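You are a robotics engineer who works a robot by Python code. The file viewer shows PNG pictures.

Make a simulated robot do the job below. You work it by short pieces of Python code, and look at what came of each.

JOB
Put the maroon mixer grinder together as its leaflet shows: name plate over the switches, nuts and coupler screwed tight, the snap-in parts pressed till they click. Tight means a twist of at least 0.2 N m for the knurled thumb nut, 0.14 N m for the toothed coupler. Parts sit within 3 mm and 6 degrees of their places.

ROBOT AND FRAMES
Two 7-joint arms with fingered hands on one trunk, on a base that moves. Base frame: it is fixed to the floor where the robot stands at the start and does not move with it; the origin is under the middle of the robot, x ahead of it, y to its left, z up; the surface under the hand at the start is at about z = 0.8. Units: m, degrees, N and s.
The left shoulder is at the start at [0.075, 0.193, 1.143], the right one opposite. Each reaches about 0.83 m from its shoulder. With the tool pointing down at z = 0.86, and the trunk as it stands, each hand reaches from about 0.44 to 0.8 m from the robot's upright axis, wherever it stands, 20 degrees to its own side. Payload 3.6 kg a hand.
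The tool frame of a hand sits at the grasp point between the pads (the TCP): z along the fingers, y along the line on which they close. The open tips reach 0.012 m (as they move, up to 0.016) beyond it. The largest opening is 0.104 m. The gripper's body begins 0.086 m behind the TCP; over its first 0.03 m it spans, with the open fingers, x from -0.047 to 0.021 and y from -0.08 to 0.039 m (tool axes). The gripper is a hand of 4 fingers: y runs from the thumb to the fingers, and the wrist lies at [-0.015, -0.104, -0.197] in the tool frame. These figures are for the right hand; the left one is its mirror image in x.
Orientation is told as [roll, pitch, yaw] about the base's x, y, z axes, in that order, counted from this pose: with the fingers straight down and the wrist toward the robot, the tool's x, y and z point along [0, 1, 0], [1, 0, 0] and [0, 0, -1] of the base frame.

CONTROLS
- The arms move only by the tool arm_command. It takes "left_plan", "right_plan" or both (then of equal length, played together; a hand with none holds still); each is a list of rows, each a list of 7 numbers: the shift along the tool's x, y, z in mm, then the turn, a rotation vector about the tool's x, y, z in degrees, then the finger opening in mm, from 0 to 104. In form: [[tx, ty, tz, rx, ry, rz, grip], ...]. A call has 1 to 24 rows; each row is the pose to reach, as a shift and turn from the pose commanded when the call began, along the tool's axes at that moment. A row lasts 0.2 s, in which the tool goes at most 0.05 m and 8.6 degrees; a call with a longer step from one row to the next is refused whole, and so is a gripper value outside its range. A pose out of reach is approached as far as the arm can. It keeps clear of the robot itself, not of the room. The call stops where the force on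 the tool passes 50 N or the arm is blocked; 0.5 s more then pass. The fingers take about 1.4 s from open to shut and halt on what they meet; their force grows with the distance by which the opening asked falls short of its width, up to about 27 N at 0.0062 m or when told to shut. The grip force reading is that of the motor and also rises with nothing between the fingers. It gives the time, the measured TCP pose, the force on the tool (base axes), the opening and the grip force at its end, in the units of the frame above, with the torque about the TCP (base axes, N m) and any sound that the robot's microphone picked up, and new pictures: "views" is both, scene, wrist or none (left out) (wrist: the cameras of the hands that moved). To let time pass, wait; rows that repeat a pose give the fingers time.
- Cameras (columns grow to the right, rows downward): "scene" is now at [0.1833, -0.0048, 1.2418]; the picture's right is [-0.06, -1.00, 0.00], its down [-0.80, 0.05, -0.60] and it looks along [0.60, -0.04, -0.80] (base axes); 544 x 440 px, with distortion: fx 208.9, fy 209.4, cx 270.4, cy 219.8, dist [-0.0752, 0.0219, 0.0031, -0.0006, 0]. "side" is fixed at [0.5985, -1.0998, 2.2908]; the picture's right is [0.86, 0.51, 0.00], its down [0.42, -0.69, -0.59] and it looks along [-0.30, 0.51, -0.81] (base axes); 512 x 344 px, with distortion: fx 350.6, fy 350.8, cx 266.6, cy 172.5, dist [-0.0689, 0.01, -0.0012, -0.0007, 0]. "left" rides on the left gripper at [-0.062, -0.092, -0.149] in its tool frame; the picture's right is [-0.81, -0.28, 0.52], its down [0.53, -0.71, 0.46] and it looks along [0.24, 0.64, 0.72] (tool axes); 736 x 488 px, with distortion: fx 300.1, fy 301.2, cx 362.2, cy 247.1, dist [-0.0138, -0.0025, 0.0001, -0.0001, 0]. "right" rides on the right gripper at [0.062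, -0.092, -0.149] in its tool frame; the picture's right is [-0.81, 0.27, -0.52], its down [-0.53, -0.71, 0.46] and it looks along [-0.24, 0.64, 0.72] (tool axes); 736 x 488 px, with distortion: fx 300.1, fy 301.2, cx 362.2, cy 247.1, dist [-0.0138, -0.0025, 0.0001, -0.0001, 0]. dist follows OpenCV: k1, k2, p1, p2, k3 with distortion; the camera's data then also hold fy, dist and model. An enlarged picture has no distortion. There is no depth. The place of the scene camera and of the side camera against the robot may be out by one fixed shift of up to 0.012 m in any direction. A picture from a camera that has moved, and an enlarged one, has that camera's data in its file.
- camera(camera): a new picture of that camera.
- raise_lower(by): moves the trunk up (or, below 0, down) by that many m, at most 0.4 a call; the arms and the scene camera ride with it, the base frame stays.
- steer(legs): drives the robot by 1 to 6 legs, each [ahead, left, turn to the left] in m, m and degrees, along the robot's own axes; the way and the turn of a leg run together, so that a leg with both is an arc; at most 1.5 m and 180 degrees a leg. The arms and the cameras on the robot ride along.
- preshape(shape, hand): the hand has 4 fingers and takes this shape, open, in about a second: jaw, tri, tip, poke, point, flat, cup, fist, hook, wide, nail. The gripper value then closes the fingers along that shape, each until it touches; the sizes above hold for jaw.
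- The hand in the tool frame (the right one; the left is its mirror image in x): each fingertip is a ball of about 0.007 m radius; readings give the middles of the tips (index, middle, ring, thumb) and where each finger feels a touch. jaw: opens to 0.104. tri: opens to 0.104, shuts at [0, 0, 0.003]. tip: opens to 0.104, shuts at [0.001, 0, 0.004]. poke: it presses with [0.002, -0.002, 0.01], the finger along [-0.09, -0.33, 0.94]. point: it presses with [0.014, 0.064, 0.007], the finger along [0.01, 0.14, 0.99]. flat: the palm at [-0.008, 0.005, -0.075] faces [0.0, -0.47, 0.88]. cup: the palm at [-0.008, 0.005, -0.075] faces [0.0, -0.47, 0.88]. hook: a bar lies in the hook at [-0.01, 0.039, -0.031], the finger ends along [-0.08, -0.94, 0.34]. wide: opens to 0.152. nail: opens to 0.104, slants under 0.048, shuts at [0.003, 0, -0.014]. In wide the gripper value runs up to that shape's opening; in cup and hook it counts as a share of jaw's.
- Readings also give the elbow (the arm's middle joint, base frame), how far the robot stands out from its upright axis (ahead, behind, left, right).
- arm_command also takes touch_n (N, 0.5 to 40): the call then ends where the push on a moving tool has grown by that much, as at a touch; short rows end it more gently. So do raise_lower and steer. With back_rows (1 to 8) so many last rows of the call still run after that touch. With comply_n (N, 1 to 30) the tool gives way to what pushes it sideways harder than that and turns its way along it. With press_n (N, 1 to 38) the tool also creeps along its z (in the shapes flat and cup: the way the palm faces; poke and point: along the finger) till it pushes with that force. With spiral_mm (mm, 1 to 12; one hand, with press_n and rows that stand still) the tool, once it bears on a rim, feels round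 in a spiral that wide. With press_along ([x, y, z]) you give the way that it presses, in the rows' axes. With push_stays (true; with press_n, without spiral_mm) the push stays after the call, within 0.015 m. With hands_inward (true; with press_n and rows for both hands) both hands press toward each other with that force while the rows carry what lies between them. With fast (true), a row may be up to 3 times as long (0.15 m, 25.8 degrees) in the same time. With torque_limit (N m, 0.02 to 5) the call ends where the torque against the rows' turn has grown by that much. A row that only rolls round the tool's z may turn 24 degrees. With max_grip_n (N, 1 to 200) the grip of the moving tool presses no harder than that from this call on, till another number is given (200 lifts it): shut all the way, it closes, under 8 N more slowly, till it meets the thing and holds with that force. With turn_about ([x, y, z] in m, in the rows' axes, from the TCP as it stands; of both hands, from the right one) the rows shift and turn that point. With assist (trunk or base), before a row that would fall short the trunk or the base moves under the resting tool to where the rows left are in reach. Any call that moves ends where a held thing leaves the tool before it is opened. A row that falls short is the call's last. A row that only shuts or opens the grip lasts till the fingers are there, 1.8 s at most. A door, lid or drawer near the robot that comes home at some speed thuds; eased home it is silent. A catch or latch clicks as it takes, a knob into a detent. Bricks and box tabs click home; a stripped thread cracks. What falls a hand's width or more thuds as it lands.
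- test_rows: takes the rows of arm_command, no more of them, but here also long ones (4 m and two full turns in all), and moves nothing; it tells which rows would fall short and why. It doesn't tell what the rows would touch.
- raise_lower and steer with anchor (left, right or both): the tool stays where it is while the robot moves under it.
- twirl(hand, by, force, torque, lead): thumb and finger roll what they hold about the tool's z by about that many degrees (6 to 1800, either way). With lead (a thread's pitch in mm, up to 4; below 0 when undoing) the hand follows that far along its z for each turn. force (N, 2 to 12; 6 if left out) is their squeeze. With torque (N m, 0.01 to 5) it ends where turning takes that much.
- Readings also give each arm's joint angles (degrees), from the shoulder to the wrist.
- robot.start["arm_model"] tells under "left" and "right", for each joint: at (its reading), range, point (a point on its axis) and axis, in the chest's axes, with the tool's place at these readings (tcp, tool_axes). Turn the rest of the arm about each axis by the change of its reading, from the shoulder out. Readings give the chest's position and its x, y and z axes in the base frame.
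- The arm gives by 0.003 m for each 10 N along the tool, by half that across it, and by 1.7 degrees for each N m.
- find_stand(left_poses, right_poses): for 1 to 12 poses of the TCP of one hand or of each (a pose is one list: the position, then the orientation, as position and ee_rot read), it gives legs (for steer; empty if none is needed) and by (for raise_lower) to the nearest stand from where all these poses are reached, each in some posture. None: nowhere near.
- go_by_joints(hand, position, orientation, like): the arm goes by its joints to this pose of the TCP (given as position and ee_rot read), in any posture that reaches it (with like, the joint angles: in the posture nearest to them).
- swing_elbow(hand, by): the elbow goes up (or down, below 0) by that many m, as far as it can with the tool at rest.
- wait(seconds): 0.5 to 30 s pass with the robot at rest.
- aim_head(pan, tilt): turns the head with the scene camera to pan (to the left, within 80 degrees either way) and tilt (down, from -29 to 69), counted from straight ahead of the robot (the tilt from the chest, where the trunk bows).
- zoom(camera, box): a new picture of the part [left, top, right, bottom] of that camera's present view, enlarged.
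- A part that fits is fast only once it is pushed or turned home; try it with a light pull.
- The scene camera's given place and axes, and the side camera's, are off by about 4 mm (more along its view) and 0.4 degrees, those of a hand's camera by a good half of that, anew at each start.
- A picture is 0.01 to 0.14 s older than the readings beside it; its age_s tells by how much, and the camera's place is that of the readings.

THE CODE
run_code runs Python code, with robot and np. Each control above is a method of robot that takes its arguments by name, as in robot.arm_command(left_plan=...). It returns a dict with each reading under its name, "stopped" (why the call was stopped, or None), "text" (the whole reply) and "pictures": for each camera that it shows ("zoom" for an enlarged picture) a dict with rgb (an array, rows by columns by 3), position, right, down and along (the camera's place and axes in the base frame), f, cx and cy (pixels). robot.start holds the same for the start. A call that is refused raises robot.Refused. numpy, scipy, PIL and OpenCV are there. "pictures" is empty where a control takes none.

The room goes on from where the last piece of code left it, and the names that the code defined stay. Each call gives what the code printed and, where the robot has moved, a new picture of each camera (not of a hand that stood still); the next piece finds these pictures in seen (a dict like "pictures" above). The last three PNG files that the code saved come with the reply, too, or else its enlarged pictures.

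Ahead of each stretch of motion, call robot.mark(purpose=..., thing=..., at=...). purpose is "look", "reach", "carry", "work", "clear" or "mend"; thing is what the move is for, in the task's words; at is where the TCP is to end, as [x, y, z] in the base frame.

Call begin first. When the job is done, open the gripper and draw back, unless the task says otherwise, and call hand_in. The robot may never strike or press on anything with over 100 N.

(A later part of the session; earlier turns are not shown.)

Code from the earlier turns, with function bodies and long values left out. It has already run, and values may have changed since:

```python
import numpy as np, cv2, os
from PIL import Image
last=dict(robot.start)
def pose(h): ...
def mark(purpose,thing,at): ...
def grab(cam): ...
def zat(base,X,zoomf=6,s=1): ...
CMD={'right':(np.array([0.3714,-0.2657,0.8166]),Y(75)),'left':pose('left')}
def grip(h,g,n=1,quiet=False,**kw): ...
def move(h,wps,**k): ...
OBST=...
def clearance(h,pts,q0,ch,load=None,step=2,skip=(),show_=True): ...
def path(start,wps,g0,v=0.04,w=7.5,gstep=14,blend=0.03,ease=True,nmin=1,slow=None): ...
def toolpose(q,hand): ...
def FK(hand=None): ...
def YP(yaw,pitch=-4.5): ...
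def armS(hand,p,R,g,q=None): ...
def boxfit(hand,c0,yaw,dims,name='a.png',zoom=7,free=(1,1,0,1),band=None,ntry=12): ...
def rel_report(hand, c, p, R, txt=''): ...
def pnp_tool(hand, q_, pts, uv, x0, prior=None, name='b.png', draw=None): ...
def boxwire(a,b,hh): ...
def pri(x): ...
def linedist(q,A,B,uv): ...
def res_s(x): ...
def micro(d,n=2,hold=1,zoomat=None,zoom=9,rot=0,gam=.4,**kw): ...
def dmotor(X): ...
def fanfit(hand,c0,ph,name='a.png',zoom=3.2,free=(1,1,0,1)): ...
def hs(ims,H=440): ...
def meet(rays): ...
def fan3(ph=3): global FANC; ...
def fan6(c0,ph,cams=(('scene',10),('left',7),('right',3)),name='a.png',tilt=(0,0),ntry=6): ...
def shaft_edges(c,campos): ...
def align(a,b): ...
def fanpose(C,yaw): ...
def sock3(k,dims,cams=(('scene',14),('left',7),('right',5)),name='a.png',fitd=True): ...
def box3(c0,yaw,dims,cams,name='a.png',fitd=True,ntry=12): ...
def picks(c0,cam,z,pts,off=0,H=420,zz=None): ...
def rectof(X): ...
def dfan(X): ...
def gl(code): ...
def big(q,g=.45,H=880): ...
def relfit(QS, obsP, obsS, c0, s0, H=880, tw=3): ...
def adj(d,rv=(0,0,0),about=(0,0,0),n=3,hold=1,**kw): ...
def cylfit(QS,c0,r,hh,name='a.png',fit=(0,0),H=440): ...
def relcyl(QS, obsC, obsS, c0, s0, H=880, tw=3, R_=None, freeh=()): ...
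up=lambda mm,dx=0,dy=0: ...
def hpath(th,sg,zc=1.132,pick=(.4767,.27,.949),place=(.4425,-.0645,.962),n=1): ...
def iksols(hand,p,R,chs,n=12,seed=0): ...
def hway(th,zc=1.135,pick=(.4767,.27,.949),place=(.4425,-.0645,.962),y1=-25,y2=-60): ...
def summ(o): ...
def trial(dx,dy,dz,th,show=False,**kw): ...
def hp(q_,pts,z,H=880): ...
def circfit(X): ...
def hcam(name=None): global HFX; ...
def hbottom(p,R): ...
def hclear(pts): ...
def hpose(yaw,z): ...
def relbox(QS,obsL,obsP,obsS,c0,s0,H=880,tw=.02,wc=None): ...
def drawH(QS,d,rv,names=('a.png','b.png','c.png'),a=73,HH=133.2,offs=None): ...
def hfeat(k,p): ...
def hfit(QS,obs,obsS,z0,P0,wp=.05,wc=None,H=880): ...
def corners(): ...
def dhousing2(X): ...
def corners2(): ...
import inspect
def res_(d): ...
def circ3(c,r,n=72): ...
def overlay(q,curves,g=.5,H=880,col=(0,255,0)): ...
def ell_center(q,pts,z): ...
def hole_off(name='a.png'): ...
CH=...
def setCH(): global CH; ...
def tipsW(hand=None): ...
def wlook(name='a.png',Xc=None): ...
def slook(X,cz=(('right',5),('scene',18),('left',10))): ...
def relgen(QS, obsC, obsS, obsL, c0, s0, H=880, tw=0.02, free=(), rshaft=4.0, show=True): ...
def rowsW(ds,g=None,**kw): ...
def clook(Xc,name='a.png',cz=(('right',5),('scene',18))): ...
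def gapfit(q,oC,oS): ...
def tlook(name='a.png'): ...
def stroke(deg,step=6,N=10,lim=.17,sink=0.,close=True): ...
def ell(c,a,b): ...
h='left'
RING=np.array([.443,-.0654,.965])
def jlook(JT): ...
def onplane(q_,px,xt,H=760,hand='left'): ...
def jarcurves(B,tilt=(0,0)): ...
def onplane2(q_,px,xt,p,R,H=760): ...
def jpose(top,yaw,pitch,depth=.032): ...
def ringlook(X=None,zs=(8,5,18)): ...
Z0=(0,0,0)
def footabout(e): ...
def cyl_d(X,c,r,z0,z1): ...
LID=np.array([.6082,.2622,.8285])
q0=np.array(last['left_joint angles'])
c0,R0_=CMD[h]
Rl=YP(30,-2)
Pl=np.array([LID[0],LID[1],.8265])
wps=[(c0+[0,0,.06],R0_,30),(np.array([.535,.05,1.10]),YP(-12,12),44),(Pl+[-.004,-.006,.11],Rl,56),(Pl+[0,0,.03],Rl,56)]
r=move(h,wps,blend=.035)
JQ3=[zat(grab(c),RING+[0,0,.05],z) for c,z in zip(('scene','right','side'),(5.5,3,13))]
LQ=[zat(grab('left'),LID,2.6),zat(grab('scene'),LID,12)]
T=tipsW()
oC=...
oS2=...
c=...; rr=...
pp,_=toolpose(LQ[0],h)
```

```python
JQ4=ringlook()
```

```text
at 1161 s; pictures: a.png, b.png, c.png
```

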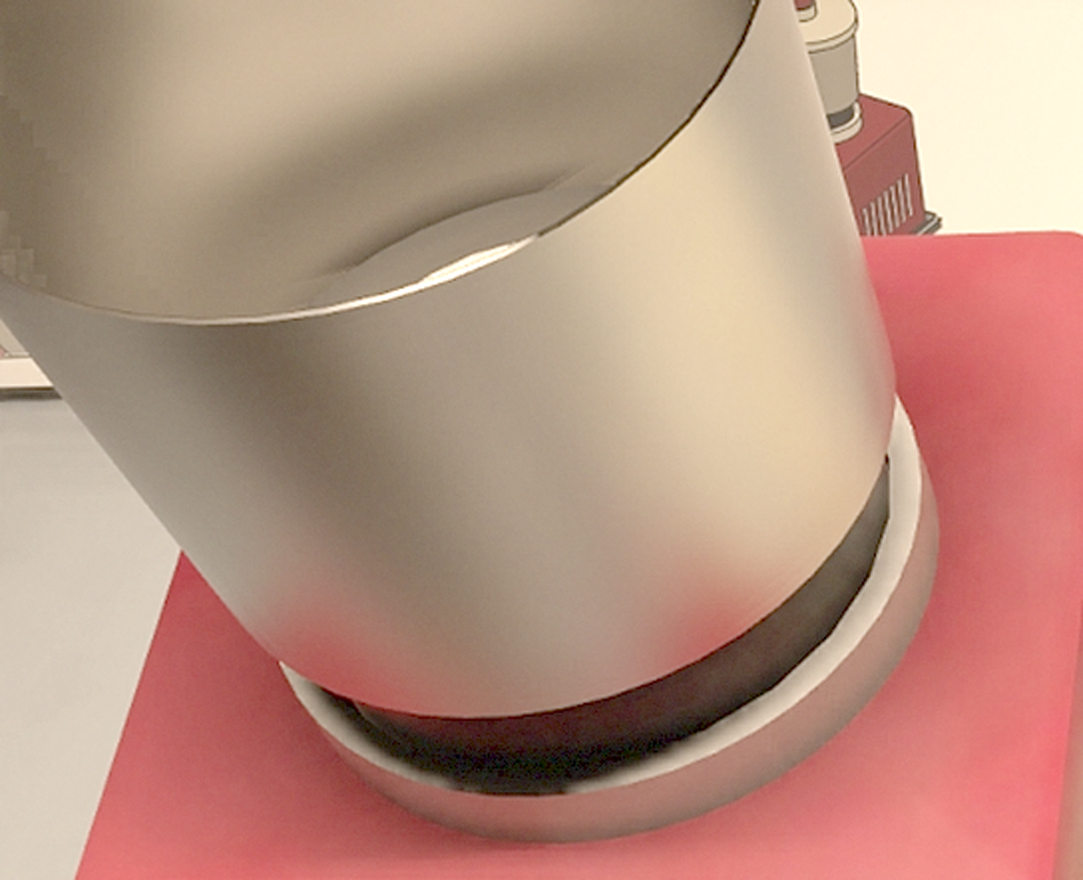

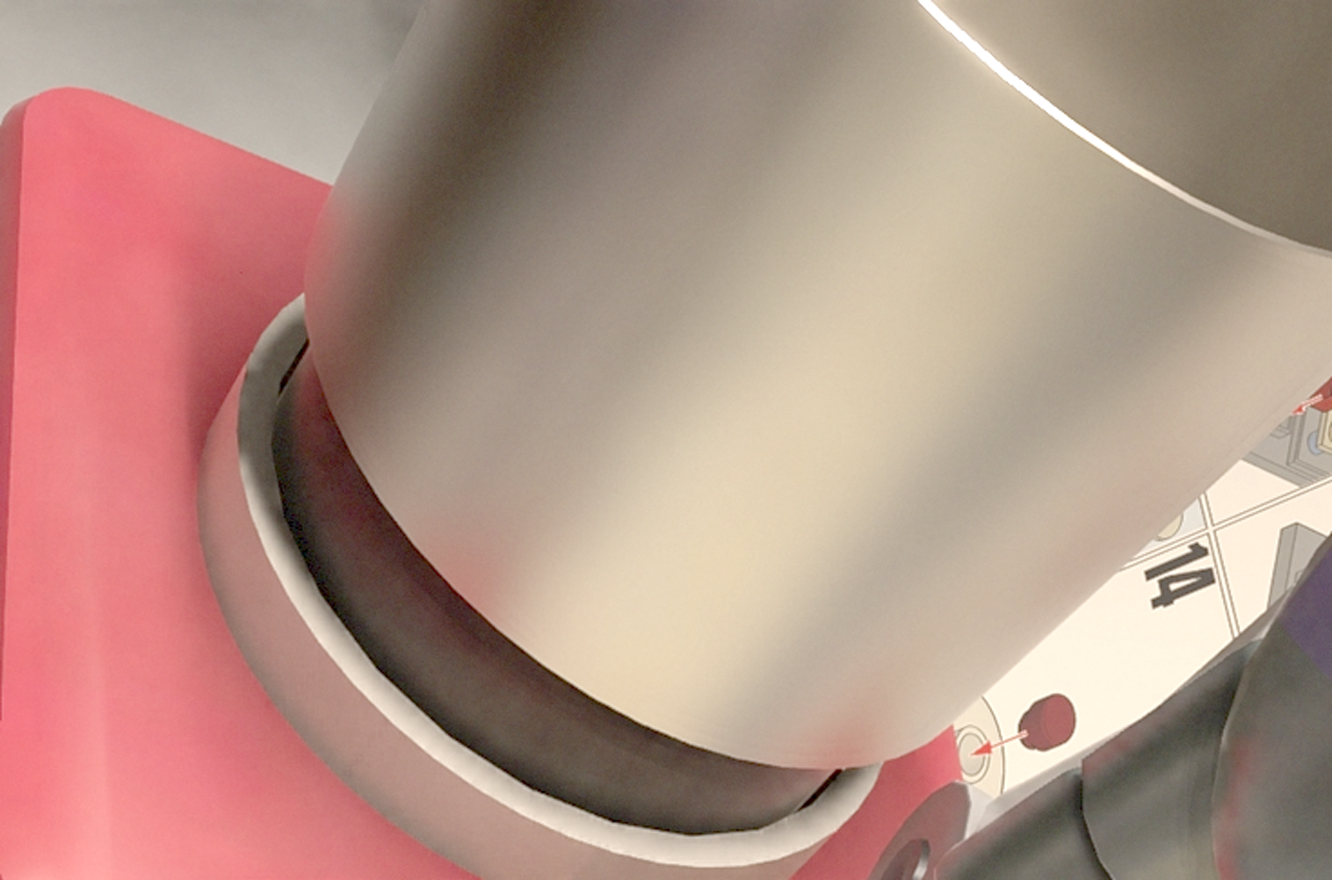

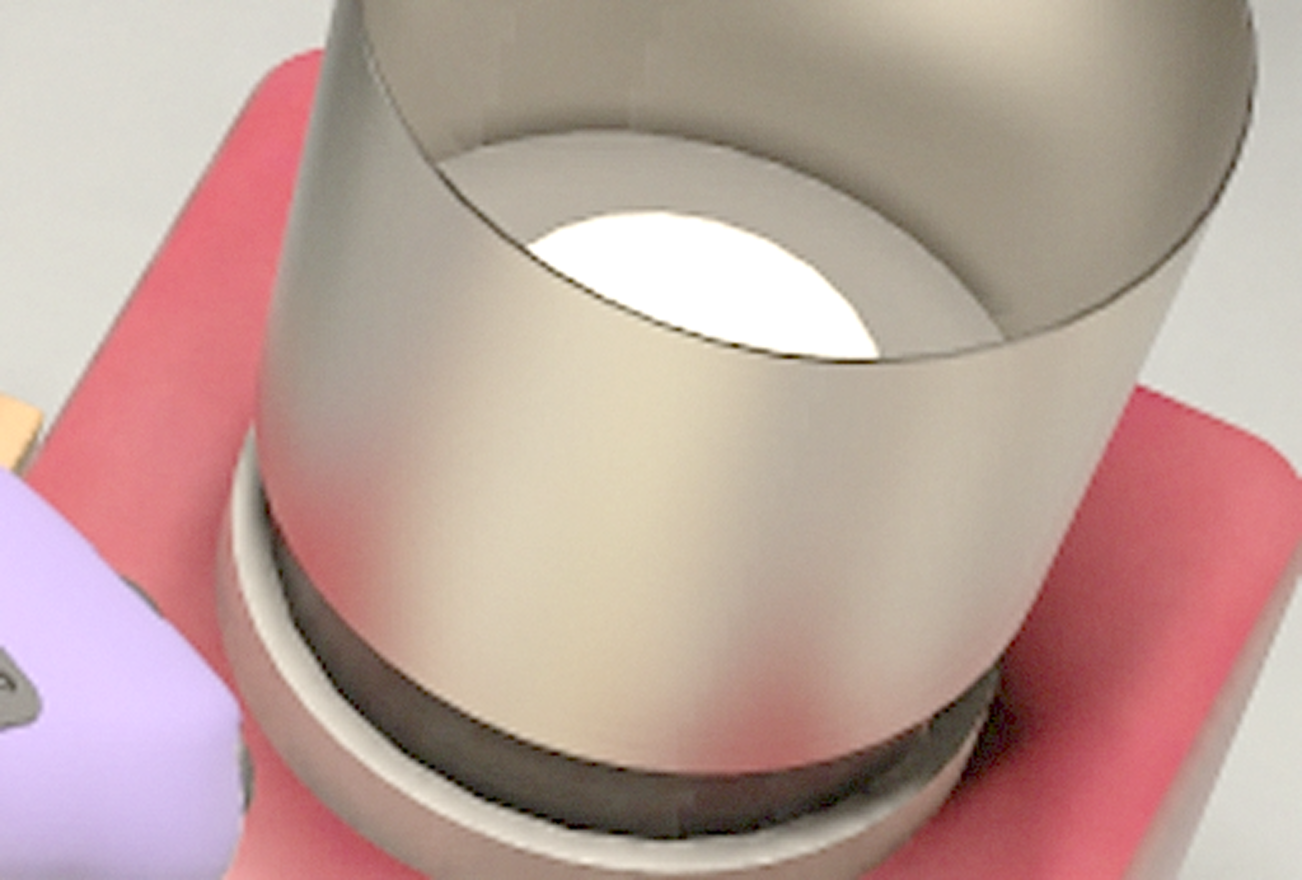

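```python
mark('reach','lid',[.6105,.2612,.827])
r=rowsW([(1.8,-.3,-8,54),(3.4,-.6,-17,52),(3.8,-.7,-25,50),(3.8,-.7,-30,50),(3.8,-.7,-31.5,50)])
def lidlook(Xc):
    Q=[zat(grab('left'),Xc,2.6),zat(grab('scene'),Xc,12)]; T=tipsW(); print(np.round(T[[0,1,3]],4))
    Image.fromarray(np.hstack([overlay(q,[T[[0,1,3]]],.7,640) for q in Q])).save('c.png'); return Q
LQ=lidlook(LID)
```

```text
t 1162.7 stop  moved [  5.5  -0.6 -32.2] fk [0.6127 0.2623 0.8295] F [0.0, 0.3, -0.4] w 0.0497 0.0 None
[[0.6457 0.2694 0.8225]
 [0.6367 0.285  0.8228]
 [0.5839 0.2442 0.8219]]
at 1163 s; pictures: scene, left, side, c.png
```

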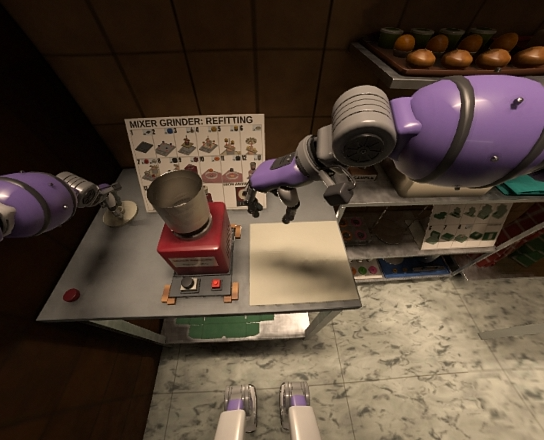

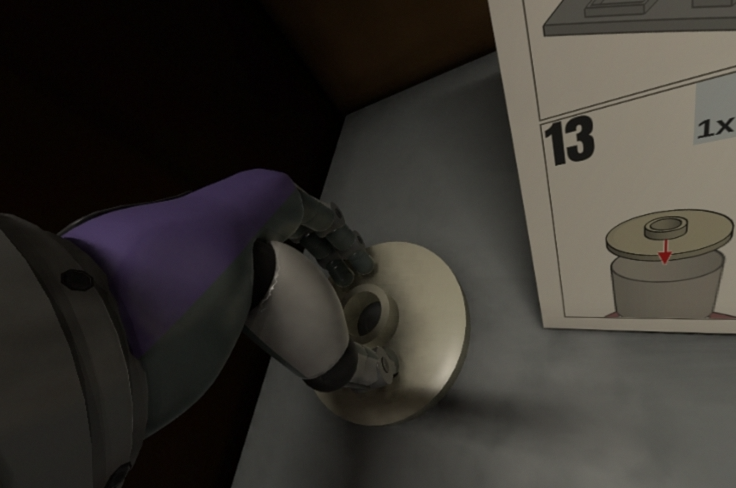

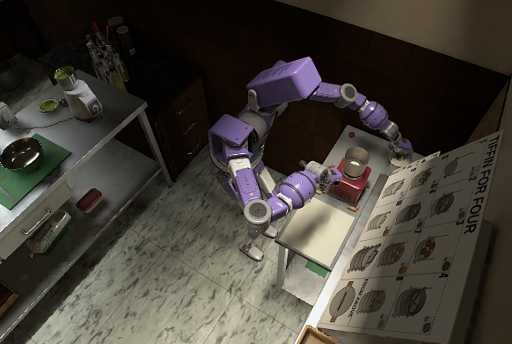

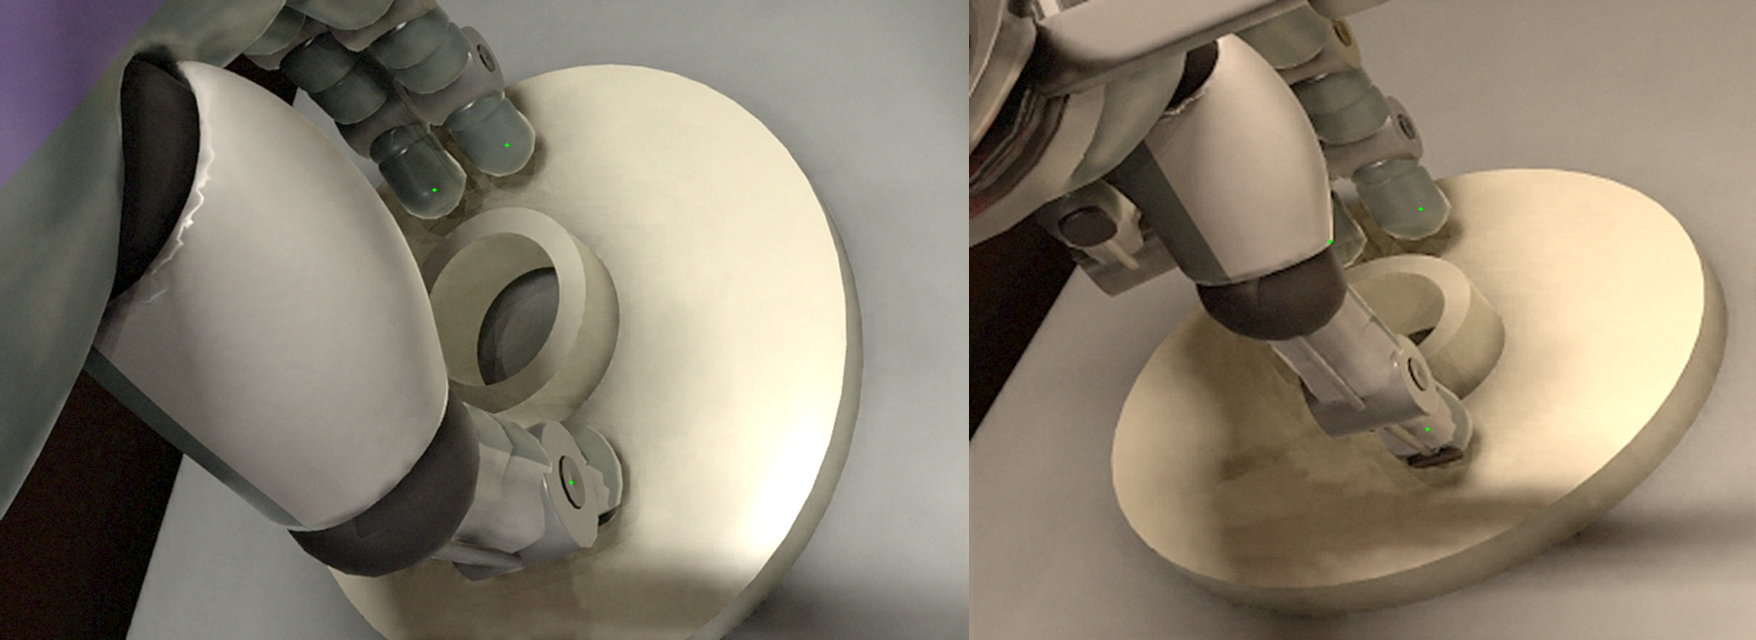

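```python
r=grip(h,0,max_grip_n=9); print(r.get('left_touch'),FK())
CMD[h]=(.5*FK()+.5*pose(h)[0],pose(h)[1]); c0,Rl_=CMD[h]; print(c0)
if .028<r['left_width']<.042:
    mark('carry','lid',[RING[0],RING[1],1.092])
    r=move(h,[(c0+[-.003,0,.024],Rl_,0)],v=.01,ease=False,check=False); print(r['left_fingertips'])
    LQ=lidlook(LID+[0,0,.022])
```

```text
t=1164.0 stop=None pos=[0.6131, 0.2602, 0.8256] rot=[0.0, -1.9, 30.2] F=[-0.7, -0.4, 0.6] T=[-0.02, -0.02, -0.04] w=0.0327 g=5.8
   q=[85.1, 45.4, -102.5, 41.9, 65.6, -27.5, 52.7] elbow=[0.2598, 0.1696, 1.166]
   > left_touch: [[-0.0079, 0.0139, 0.0029], [0.0078, 0.017, 0.0033], -, [0.0025, -0.0203, 0.0029]]
   > left joints allow a turn about the tool's z of: [0.0, -40.0]
   tips [[-0.0093, 0.0195, 0.0026], [0.0079, 0.0224, 0.0037], [0.0244, -0.0074, -0.0558], [0.0, -0.0262, 0.003]]
[[-0.0079, 0.0139, 0.0029], [0.0078, 0.017, 0.0033], None, [0.0025, -0.0203, 0.0029]] [0.6124 0.2618 0.829 ]
[0.6128 0.261  0.8273]
t=1165.1 stop=None pos=[0.6087, 0.2602, 0.85] rot=[0.1, -1.9, 30.2] F=[-0.2, 0.6, 1.0] T=[-0.03, 0.04, -0.02] w=0.0286 g=7.9
   q=[87.9, 49.6, -102.4, 49.6, 61.5, -30.9, 56.3] elbow=[0.2496, 0.1874, 1.1807]
   > left_touch: [[-0.0073, 0.0141, 0.0038], [0.0087, 0.0167, 0.004], -, [0.0022, -0.0181, 0.0033]]
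   > left joints allow a turn about the tool's z of: [10.0, -50.0]
   meas-cmd [-1.1 -0.8 -1.3]
[[-0.0093, 0.0181, 0.0045], [0.0093, 0.0214, 0.0035], [0.0255, -0.0062, -0.065], [-0.0007, -0.0253, 0.0032]]
[[0.6291 0.2613 0.8461]
 [0.6226 0.2791 0.8472]
 [0.5873 0.2469 0.846 ]]
at 1165 s; pictures: scene, left, side, c.png
```

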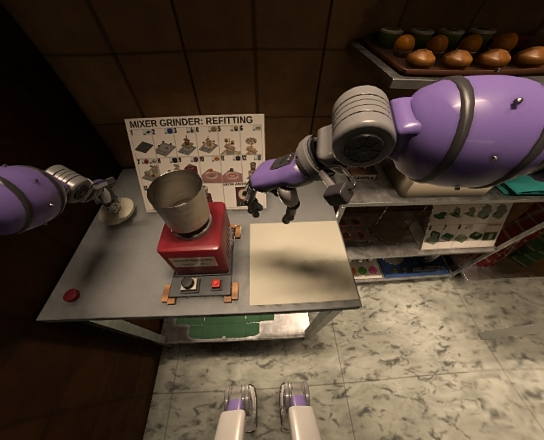

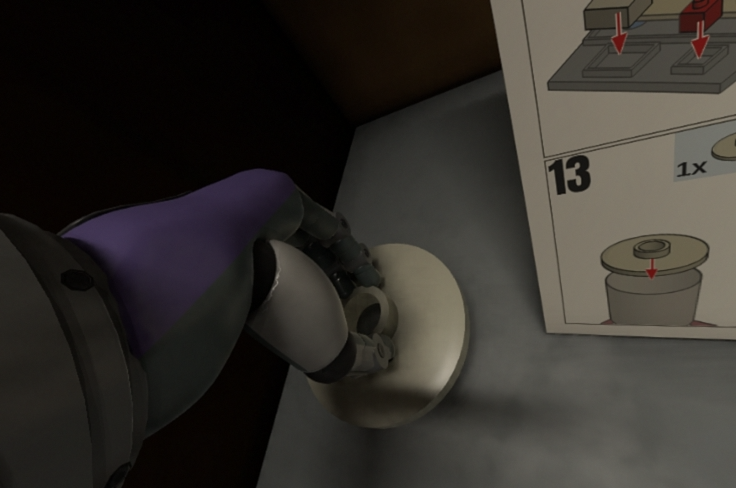

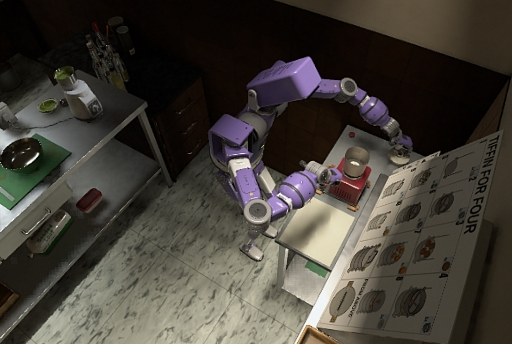

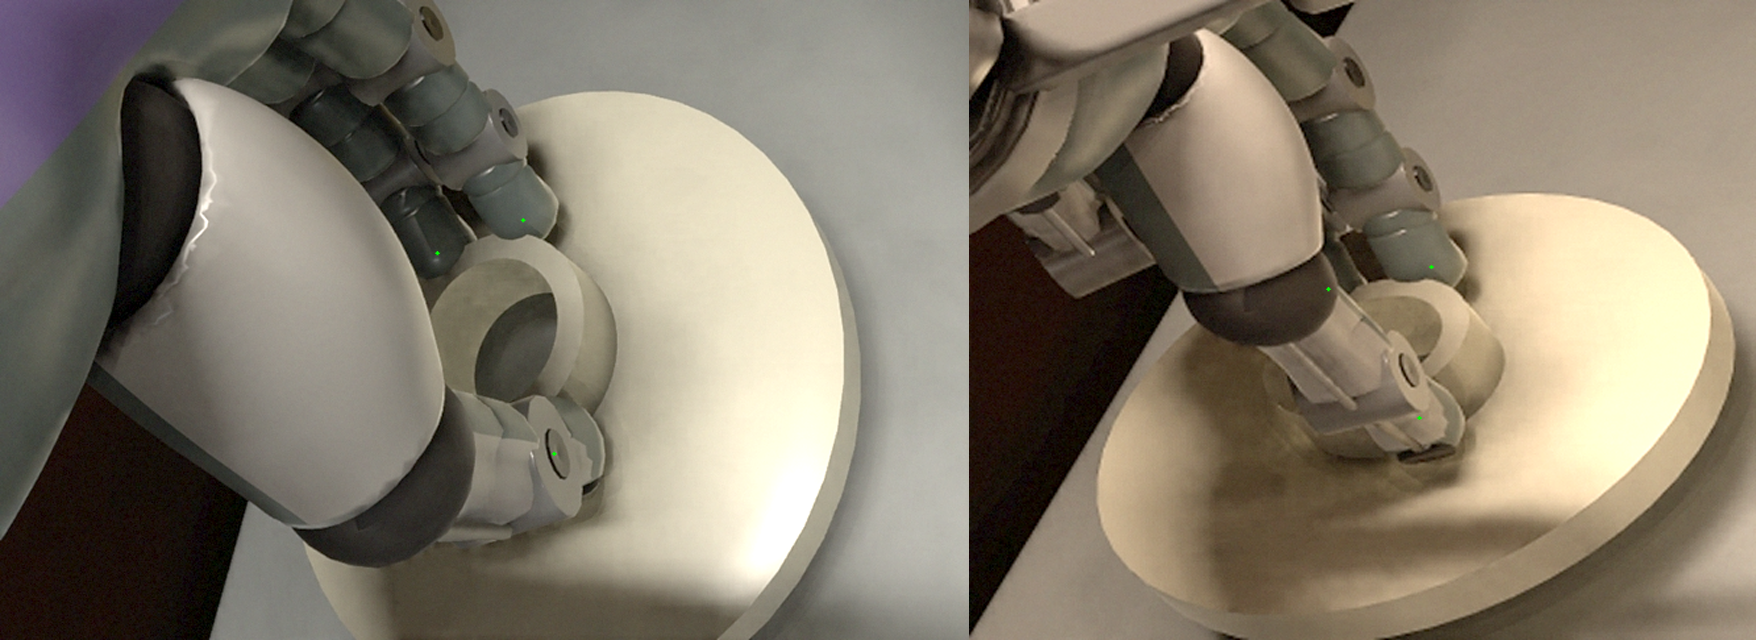

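```python
JR=np.array([.4425,-.0663,1.076]); c0,Rl_=CMD[h]; Rp=YP(-50,-2); Pp=JR-Rp@np.array([.0035,-.0007,0]); Pp[2]=1.1075
wps=[(np.array([.575,.235,.95]),YP(20,-2),0),(np.array([.495,.085,1.128]),YP(-20,-2),0),(Pp+[.002,.006,.014],Rp,0),(Pp,Rp,0)]
pts=path(CMD[h],wps,0,v=.04,blend=.04,ease=2,slow=[1,1,1,.4])
ld=[((.0035+.0525*np.cos(a),.0525*np.sin(a),.018),.006) for a in np.linspace(0,2*np.pi,16,endpoint=False)]
o=clearance(h,[(p,R,36) for p,R,g in pts],np.array(last['left_joint angles']),CH,load=ld,step=4)
```

```text
0 [0.606 0.258 0.86 ] [  89   51 -103   53   61  -32   57] e0 m44 elb [0.25 0.19 1.19] leaf/load 32
4 [0.559 0.205 0.986] [ 105   71 -101   88   63  -44   43] e0 m46 elb [0.17 0.25 1.25] wall/elbow 56
8 [0.507 0.108 1.1  ] [117  77 -95 107  81 -56  19] e0 m37 elb [0.14 0.26 1.28] wall/elbow 43
12 [ 0.456 -0.026  1.123] [119  71 -92 119  93 -57   6] e0 m25 elb [0.17 0.25 1.29] jar/load 23
15 [ 0.44  -0.069  1.108] [117  67 -93 122  92 -54   5] e0 m22 elb [0.19 0.24 1.28] jar/load 7
  min: wall/elbow@8 43, back/load@0 203, leaf/load@0 32, housing/load@15 116, jar/load@15 7, table/pip@0 81, trunk/@15 183 | margin 22 err 0.1
at 1165 s; pictures: none, as the robot has not moved
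```

```python
mark('carry','lid',[Pp[0],Pp[1],1.092])
r=move(h,wps,v=.04,blend=.04,ease=2,slow=[1,1,1,.4],check=False,hold=1); print(r['left_fingertips'],FK())
def toplook(X=None,zs=(6,3.6,16),g=.6):
    X=JR+[0,0,.006] if X is None else X
    Q=[zat(grab(c),X,z) for c,z in zip(('scene','right','side'),zs)]
    for q,n in zip(Q,'abc'): Image.fromarray(big(q,g)).save(n+'.png')
    return Q
TQ=toplook()
```

```text
t=1168.7 stop=None pos=[0.436, -0.0697, 1.1066] rot=[0.3, -2.3, -50.3] F=[-0.6, 0.4, 0.8] T=[0.01, 0.0, -0.02] w=0.0301 g=9.0
   q=[116.6, 67.9, -93.3, 122.6, 91.9, -53.5, 5.4] elbow=[0.1852, 0.2468, 1.286]
   > left_touch: [[-0.0073, 0.0146, 0.0022], [0.0076, 0.0166, 0.0042], -, [0.0006, -0.0188, 0.0027]]
   > left joints allow a turn about the tool's z of: [180.0, -150.0]
   meas-cmd [-4.3 -0.6 -0.9]
[[-0.009, 0.0185, 0.0023], [0.0093, 0.0214, 0.0035], [0.0246, -0.0041, -0.0657], [-0.0003, -0.024, 0.0035]] [ 0.4361 -0.0677  1.1048]
at 1169 s; pictures: scene, left, side, a.png, b.png, c.png
```

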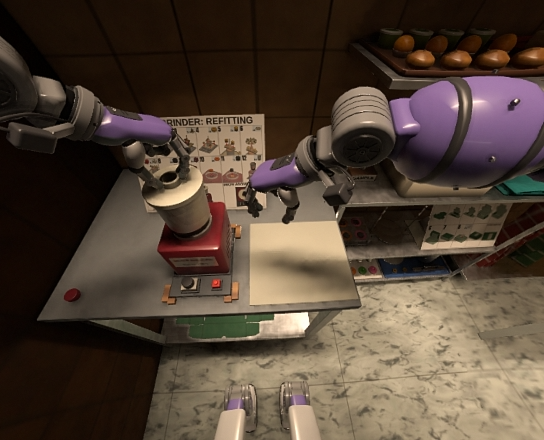

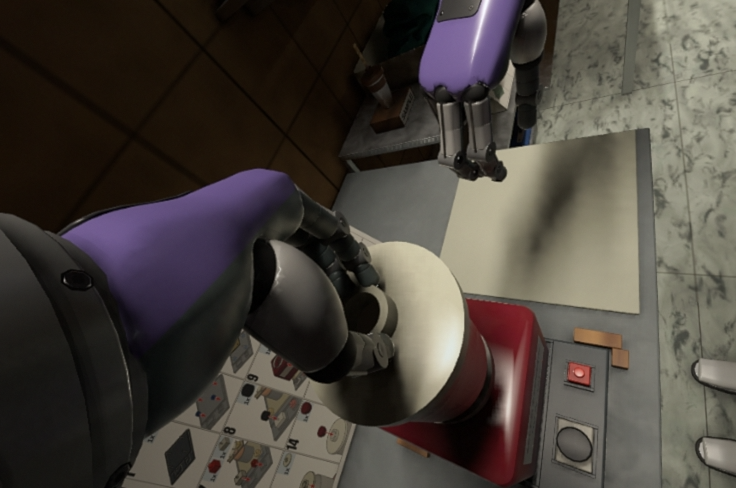

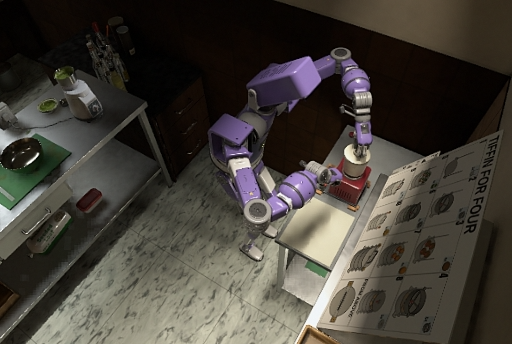

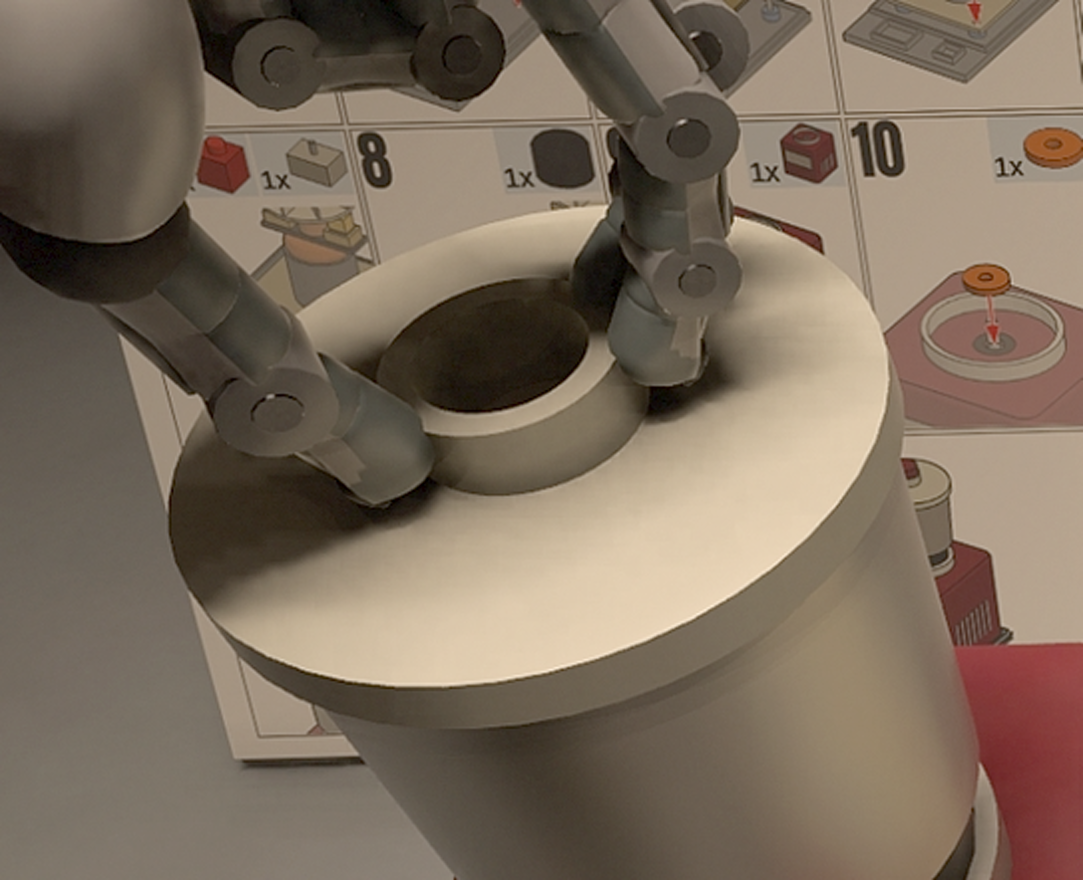

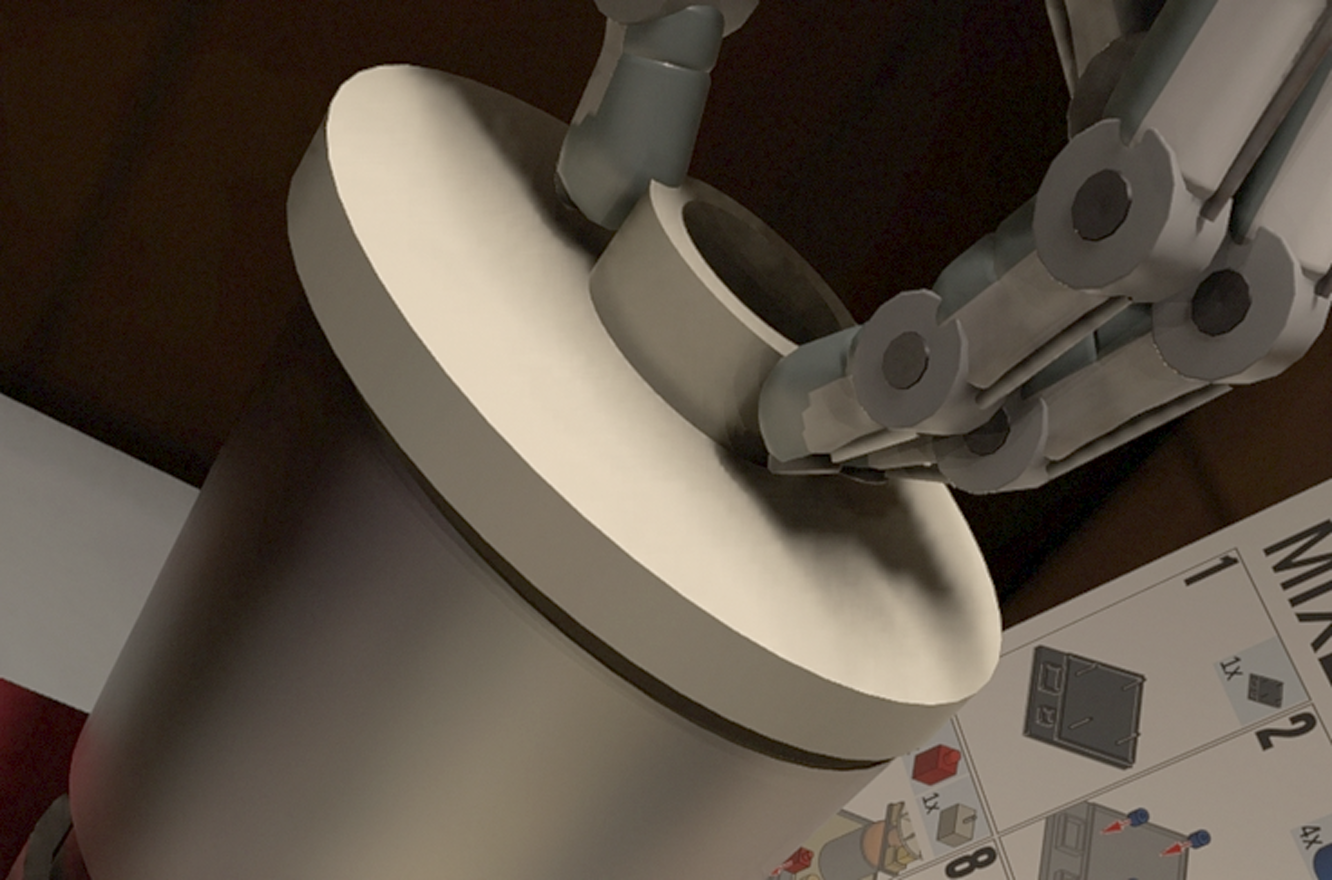

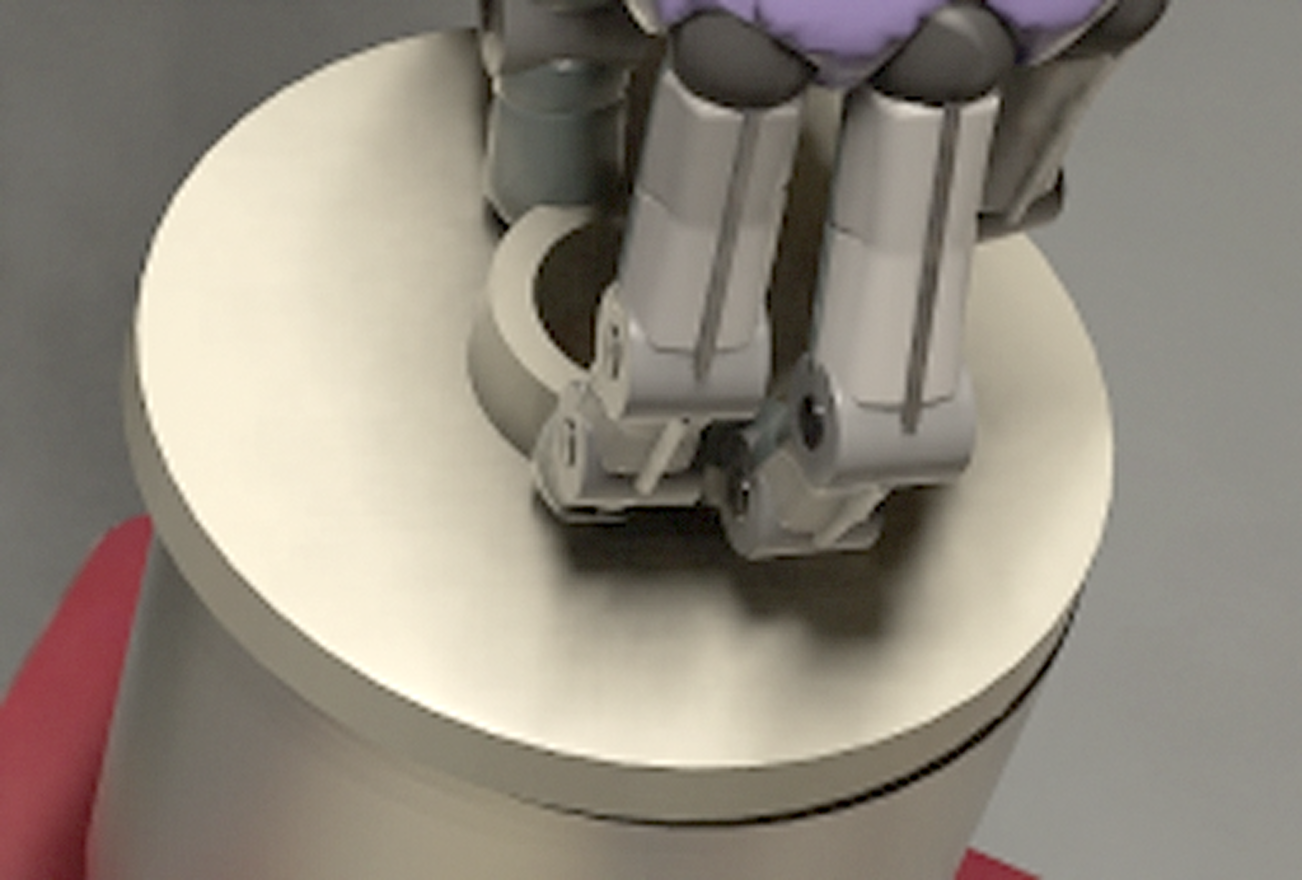

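```python
src=inspect.getsource(relgen)
src=src.replace("def relgen(","def relcone(").replace("A,B=pj(np.array([s0,s0-[0,0,.02]])); t=(B-A)/np.linalg.norm(B-A); k=np.linalg.norm(c-q['position'])/np.linalg.norm(s0-[0,0,.012]-q['position'])",
 "H_=cv2.convexHull(np.vstack([pj(s0+np.column_stack([r_*np.cos(a),r_*np.sin(a),0*a+z_])/1000) for z_,r_ in ((0,53.7),(-88.5,49.58))]).astype(np.float64).astype(np.float32),returnPoints=False).ravel(); ALL=np.vstack([pj(s0+np.column_stack([r_*np.cos(a),r_*np.sin(a),0*a+z_])/1000) for z_,r_ in ((0,53.7),(-88.5,49.58))]); E0=ALL[H_]; E1=np.roll(E0,-1,0); K_=np.argsort(-np.linalg.norm(E1-E0,axis=1))[:2]")
src=src.replace("for p in obsL[i]: v=np.array(p)*mmpx-A; out.append(abs(t[0]*v[1]-t[1]*v[0])-rshaft*k)",
 "for p in obsL[i]: out.append(min((((E1[k]-E0[k])[0]*(np.array(p)*mmpx-E0[k])[1]-(E1[k]-E0[k])[1]*(np.array(p)*mmpx-E0[k])[0])/np.linalg.norm(E1[k]-E0[k]) for k in K_),key=abs))")
exec(src)
oC=[[('t','r',[(168,520),(190,600),(260,655),(350,682),(440,687),(560,666),(700,614),(810,537),(872,450),(889,375),(865,298),(800,243),(560,209),(440,240),(330,293),(195,425)]),(0,'r',[(270,685),(360,718),(460,729),(580,708),(720,655),(830,573),(890,485),(904,420)])],
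    [('t','r',[(327,120),(345,80),(400,64),(480,82),(335,175),(375,265),(450,380),(560,498),(680,597),(800,668),(900,701),(960,703),(995,672),(1000,620),(975,535)]),(0,'r',[(287,205),(300,270),(350,375),(440,493),(550,600),(670,685),(790,743),(880,763)])],
    [('t','r',[(137,310),(160,220),(240,120),(350,55),(450,30),(155,425),(220,540),(330,650),(470,727),(620,765),(760,766),(900,725),(1020,648),(1095,540),(1112,440),(1090,340),(1040,250)]),(0,'r',[(122,385),(150,510),(230,630),(350,730),(500,797),(660,819),(800,812),(920,772)])]]
oS3=[[((0,0,-88.5),49.58,[(975,800),(945,865)])],[(Z0,53.2,[(500,577),(600,660),(700,725),(800,765),(850,770)]),((0,0,-88.5),49.58,[(70,790),(82,860)])],[(Z0,53.2,[(650,824),(750,823),(850,806),(950,762),(1030,692)])]]
oL3=[[(318,710),(385,795),(450,875),(905,480),(940,610),(975,745)],[(205,475),(150,590),(90,710),(880,768),(830,815),(775,872)],[(150,550),(120,690),(92,830),(1030,700),(995,780),(965,845)]]
e,tl=relcone(TQ,oC,oS3,oL3,JR+[-.003,0,.007],JR,free=dict(t=10,r=57.5))
```

```text
part - seat (mm) [-3.96 -1.81  6.01] tilt [-0.7  0.2] cam off [-0.4  0.8  0.7 -0.4  0.8 -0.7] {'t': 9.84, 'r': 57.7} rms 0.37
at 1169 s; pictures: none, as the robot has not moved
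```

```python
r=adj([3.8,1.8,-3.0],rv=(.5,0,0),about=(.0035,0,.02),n=3,hold=1)
TQ=toplook()
```

```text
t 1169.6 stop  moved [ 4.6  0.8 -4. ] fk [ 0.4407 -0.0669  1.1008] rot [0.6, -1.8, -50.2] F [0.1, -0.1, 0.0] w 0.0301 9.1
at 1170 s; pictures: scene, left, side, a.png, b.png, c.png
```

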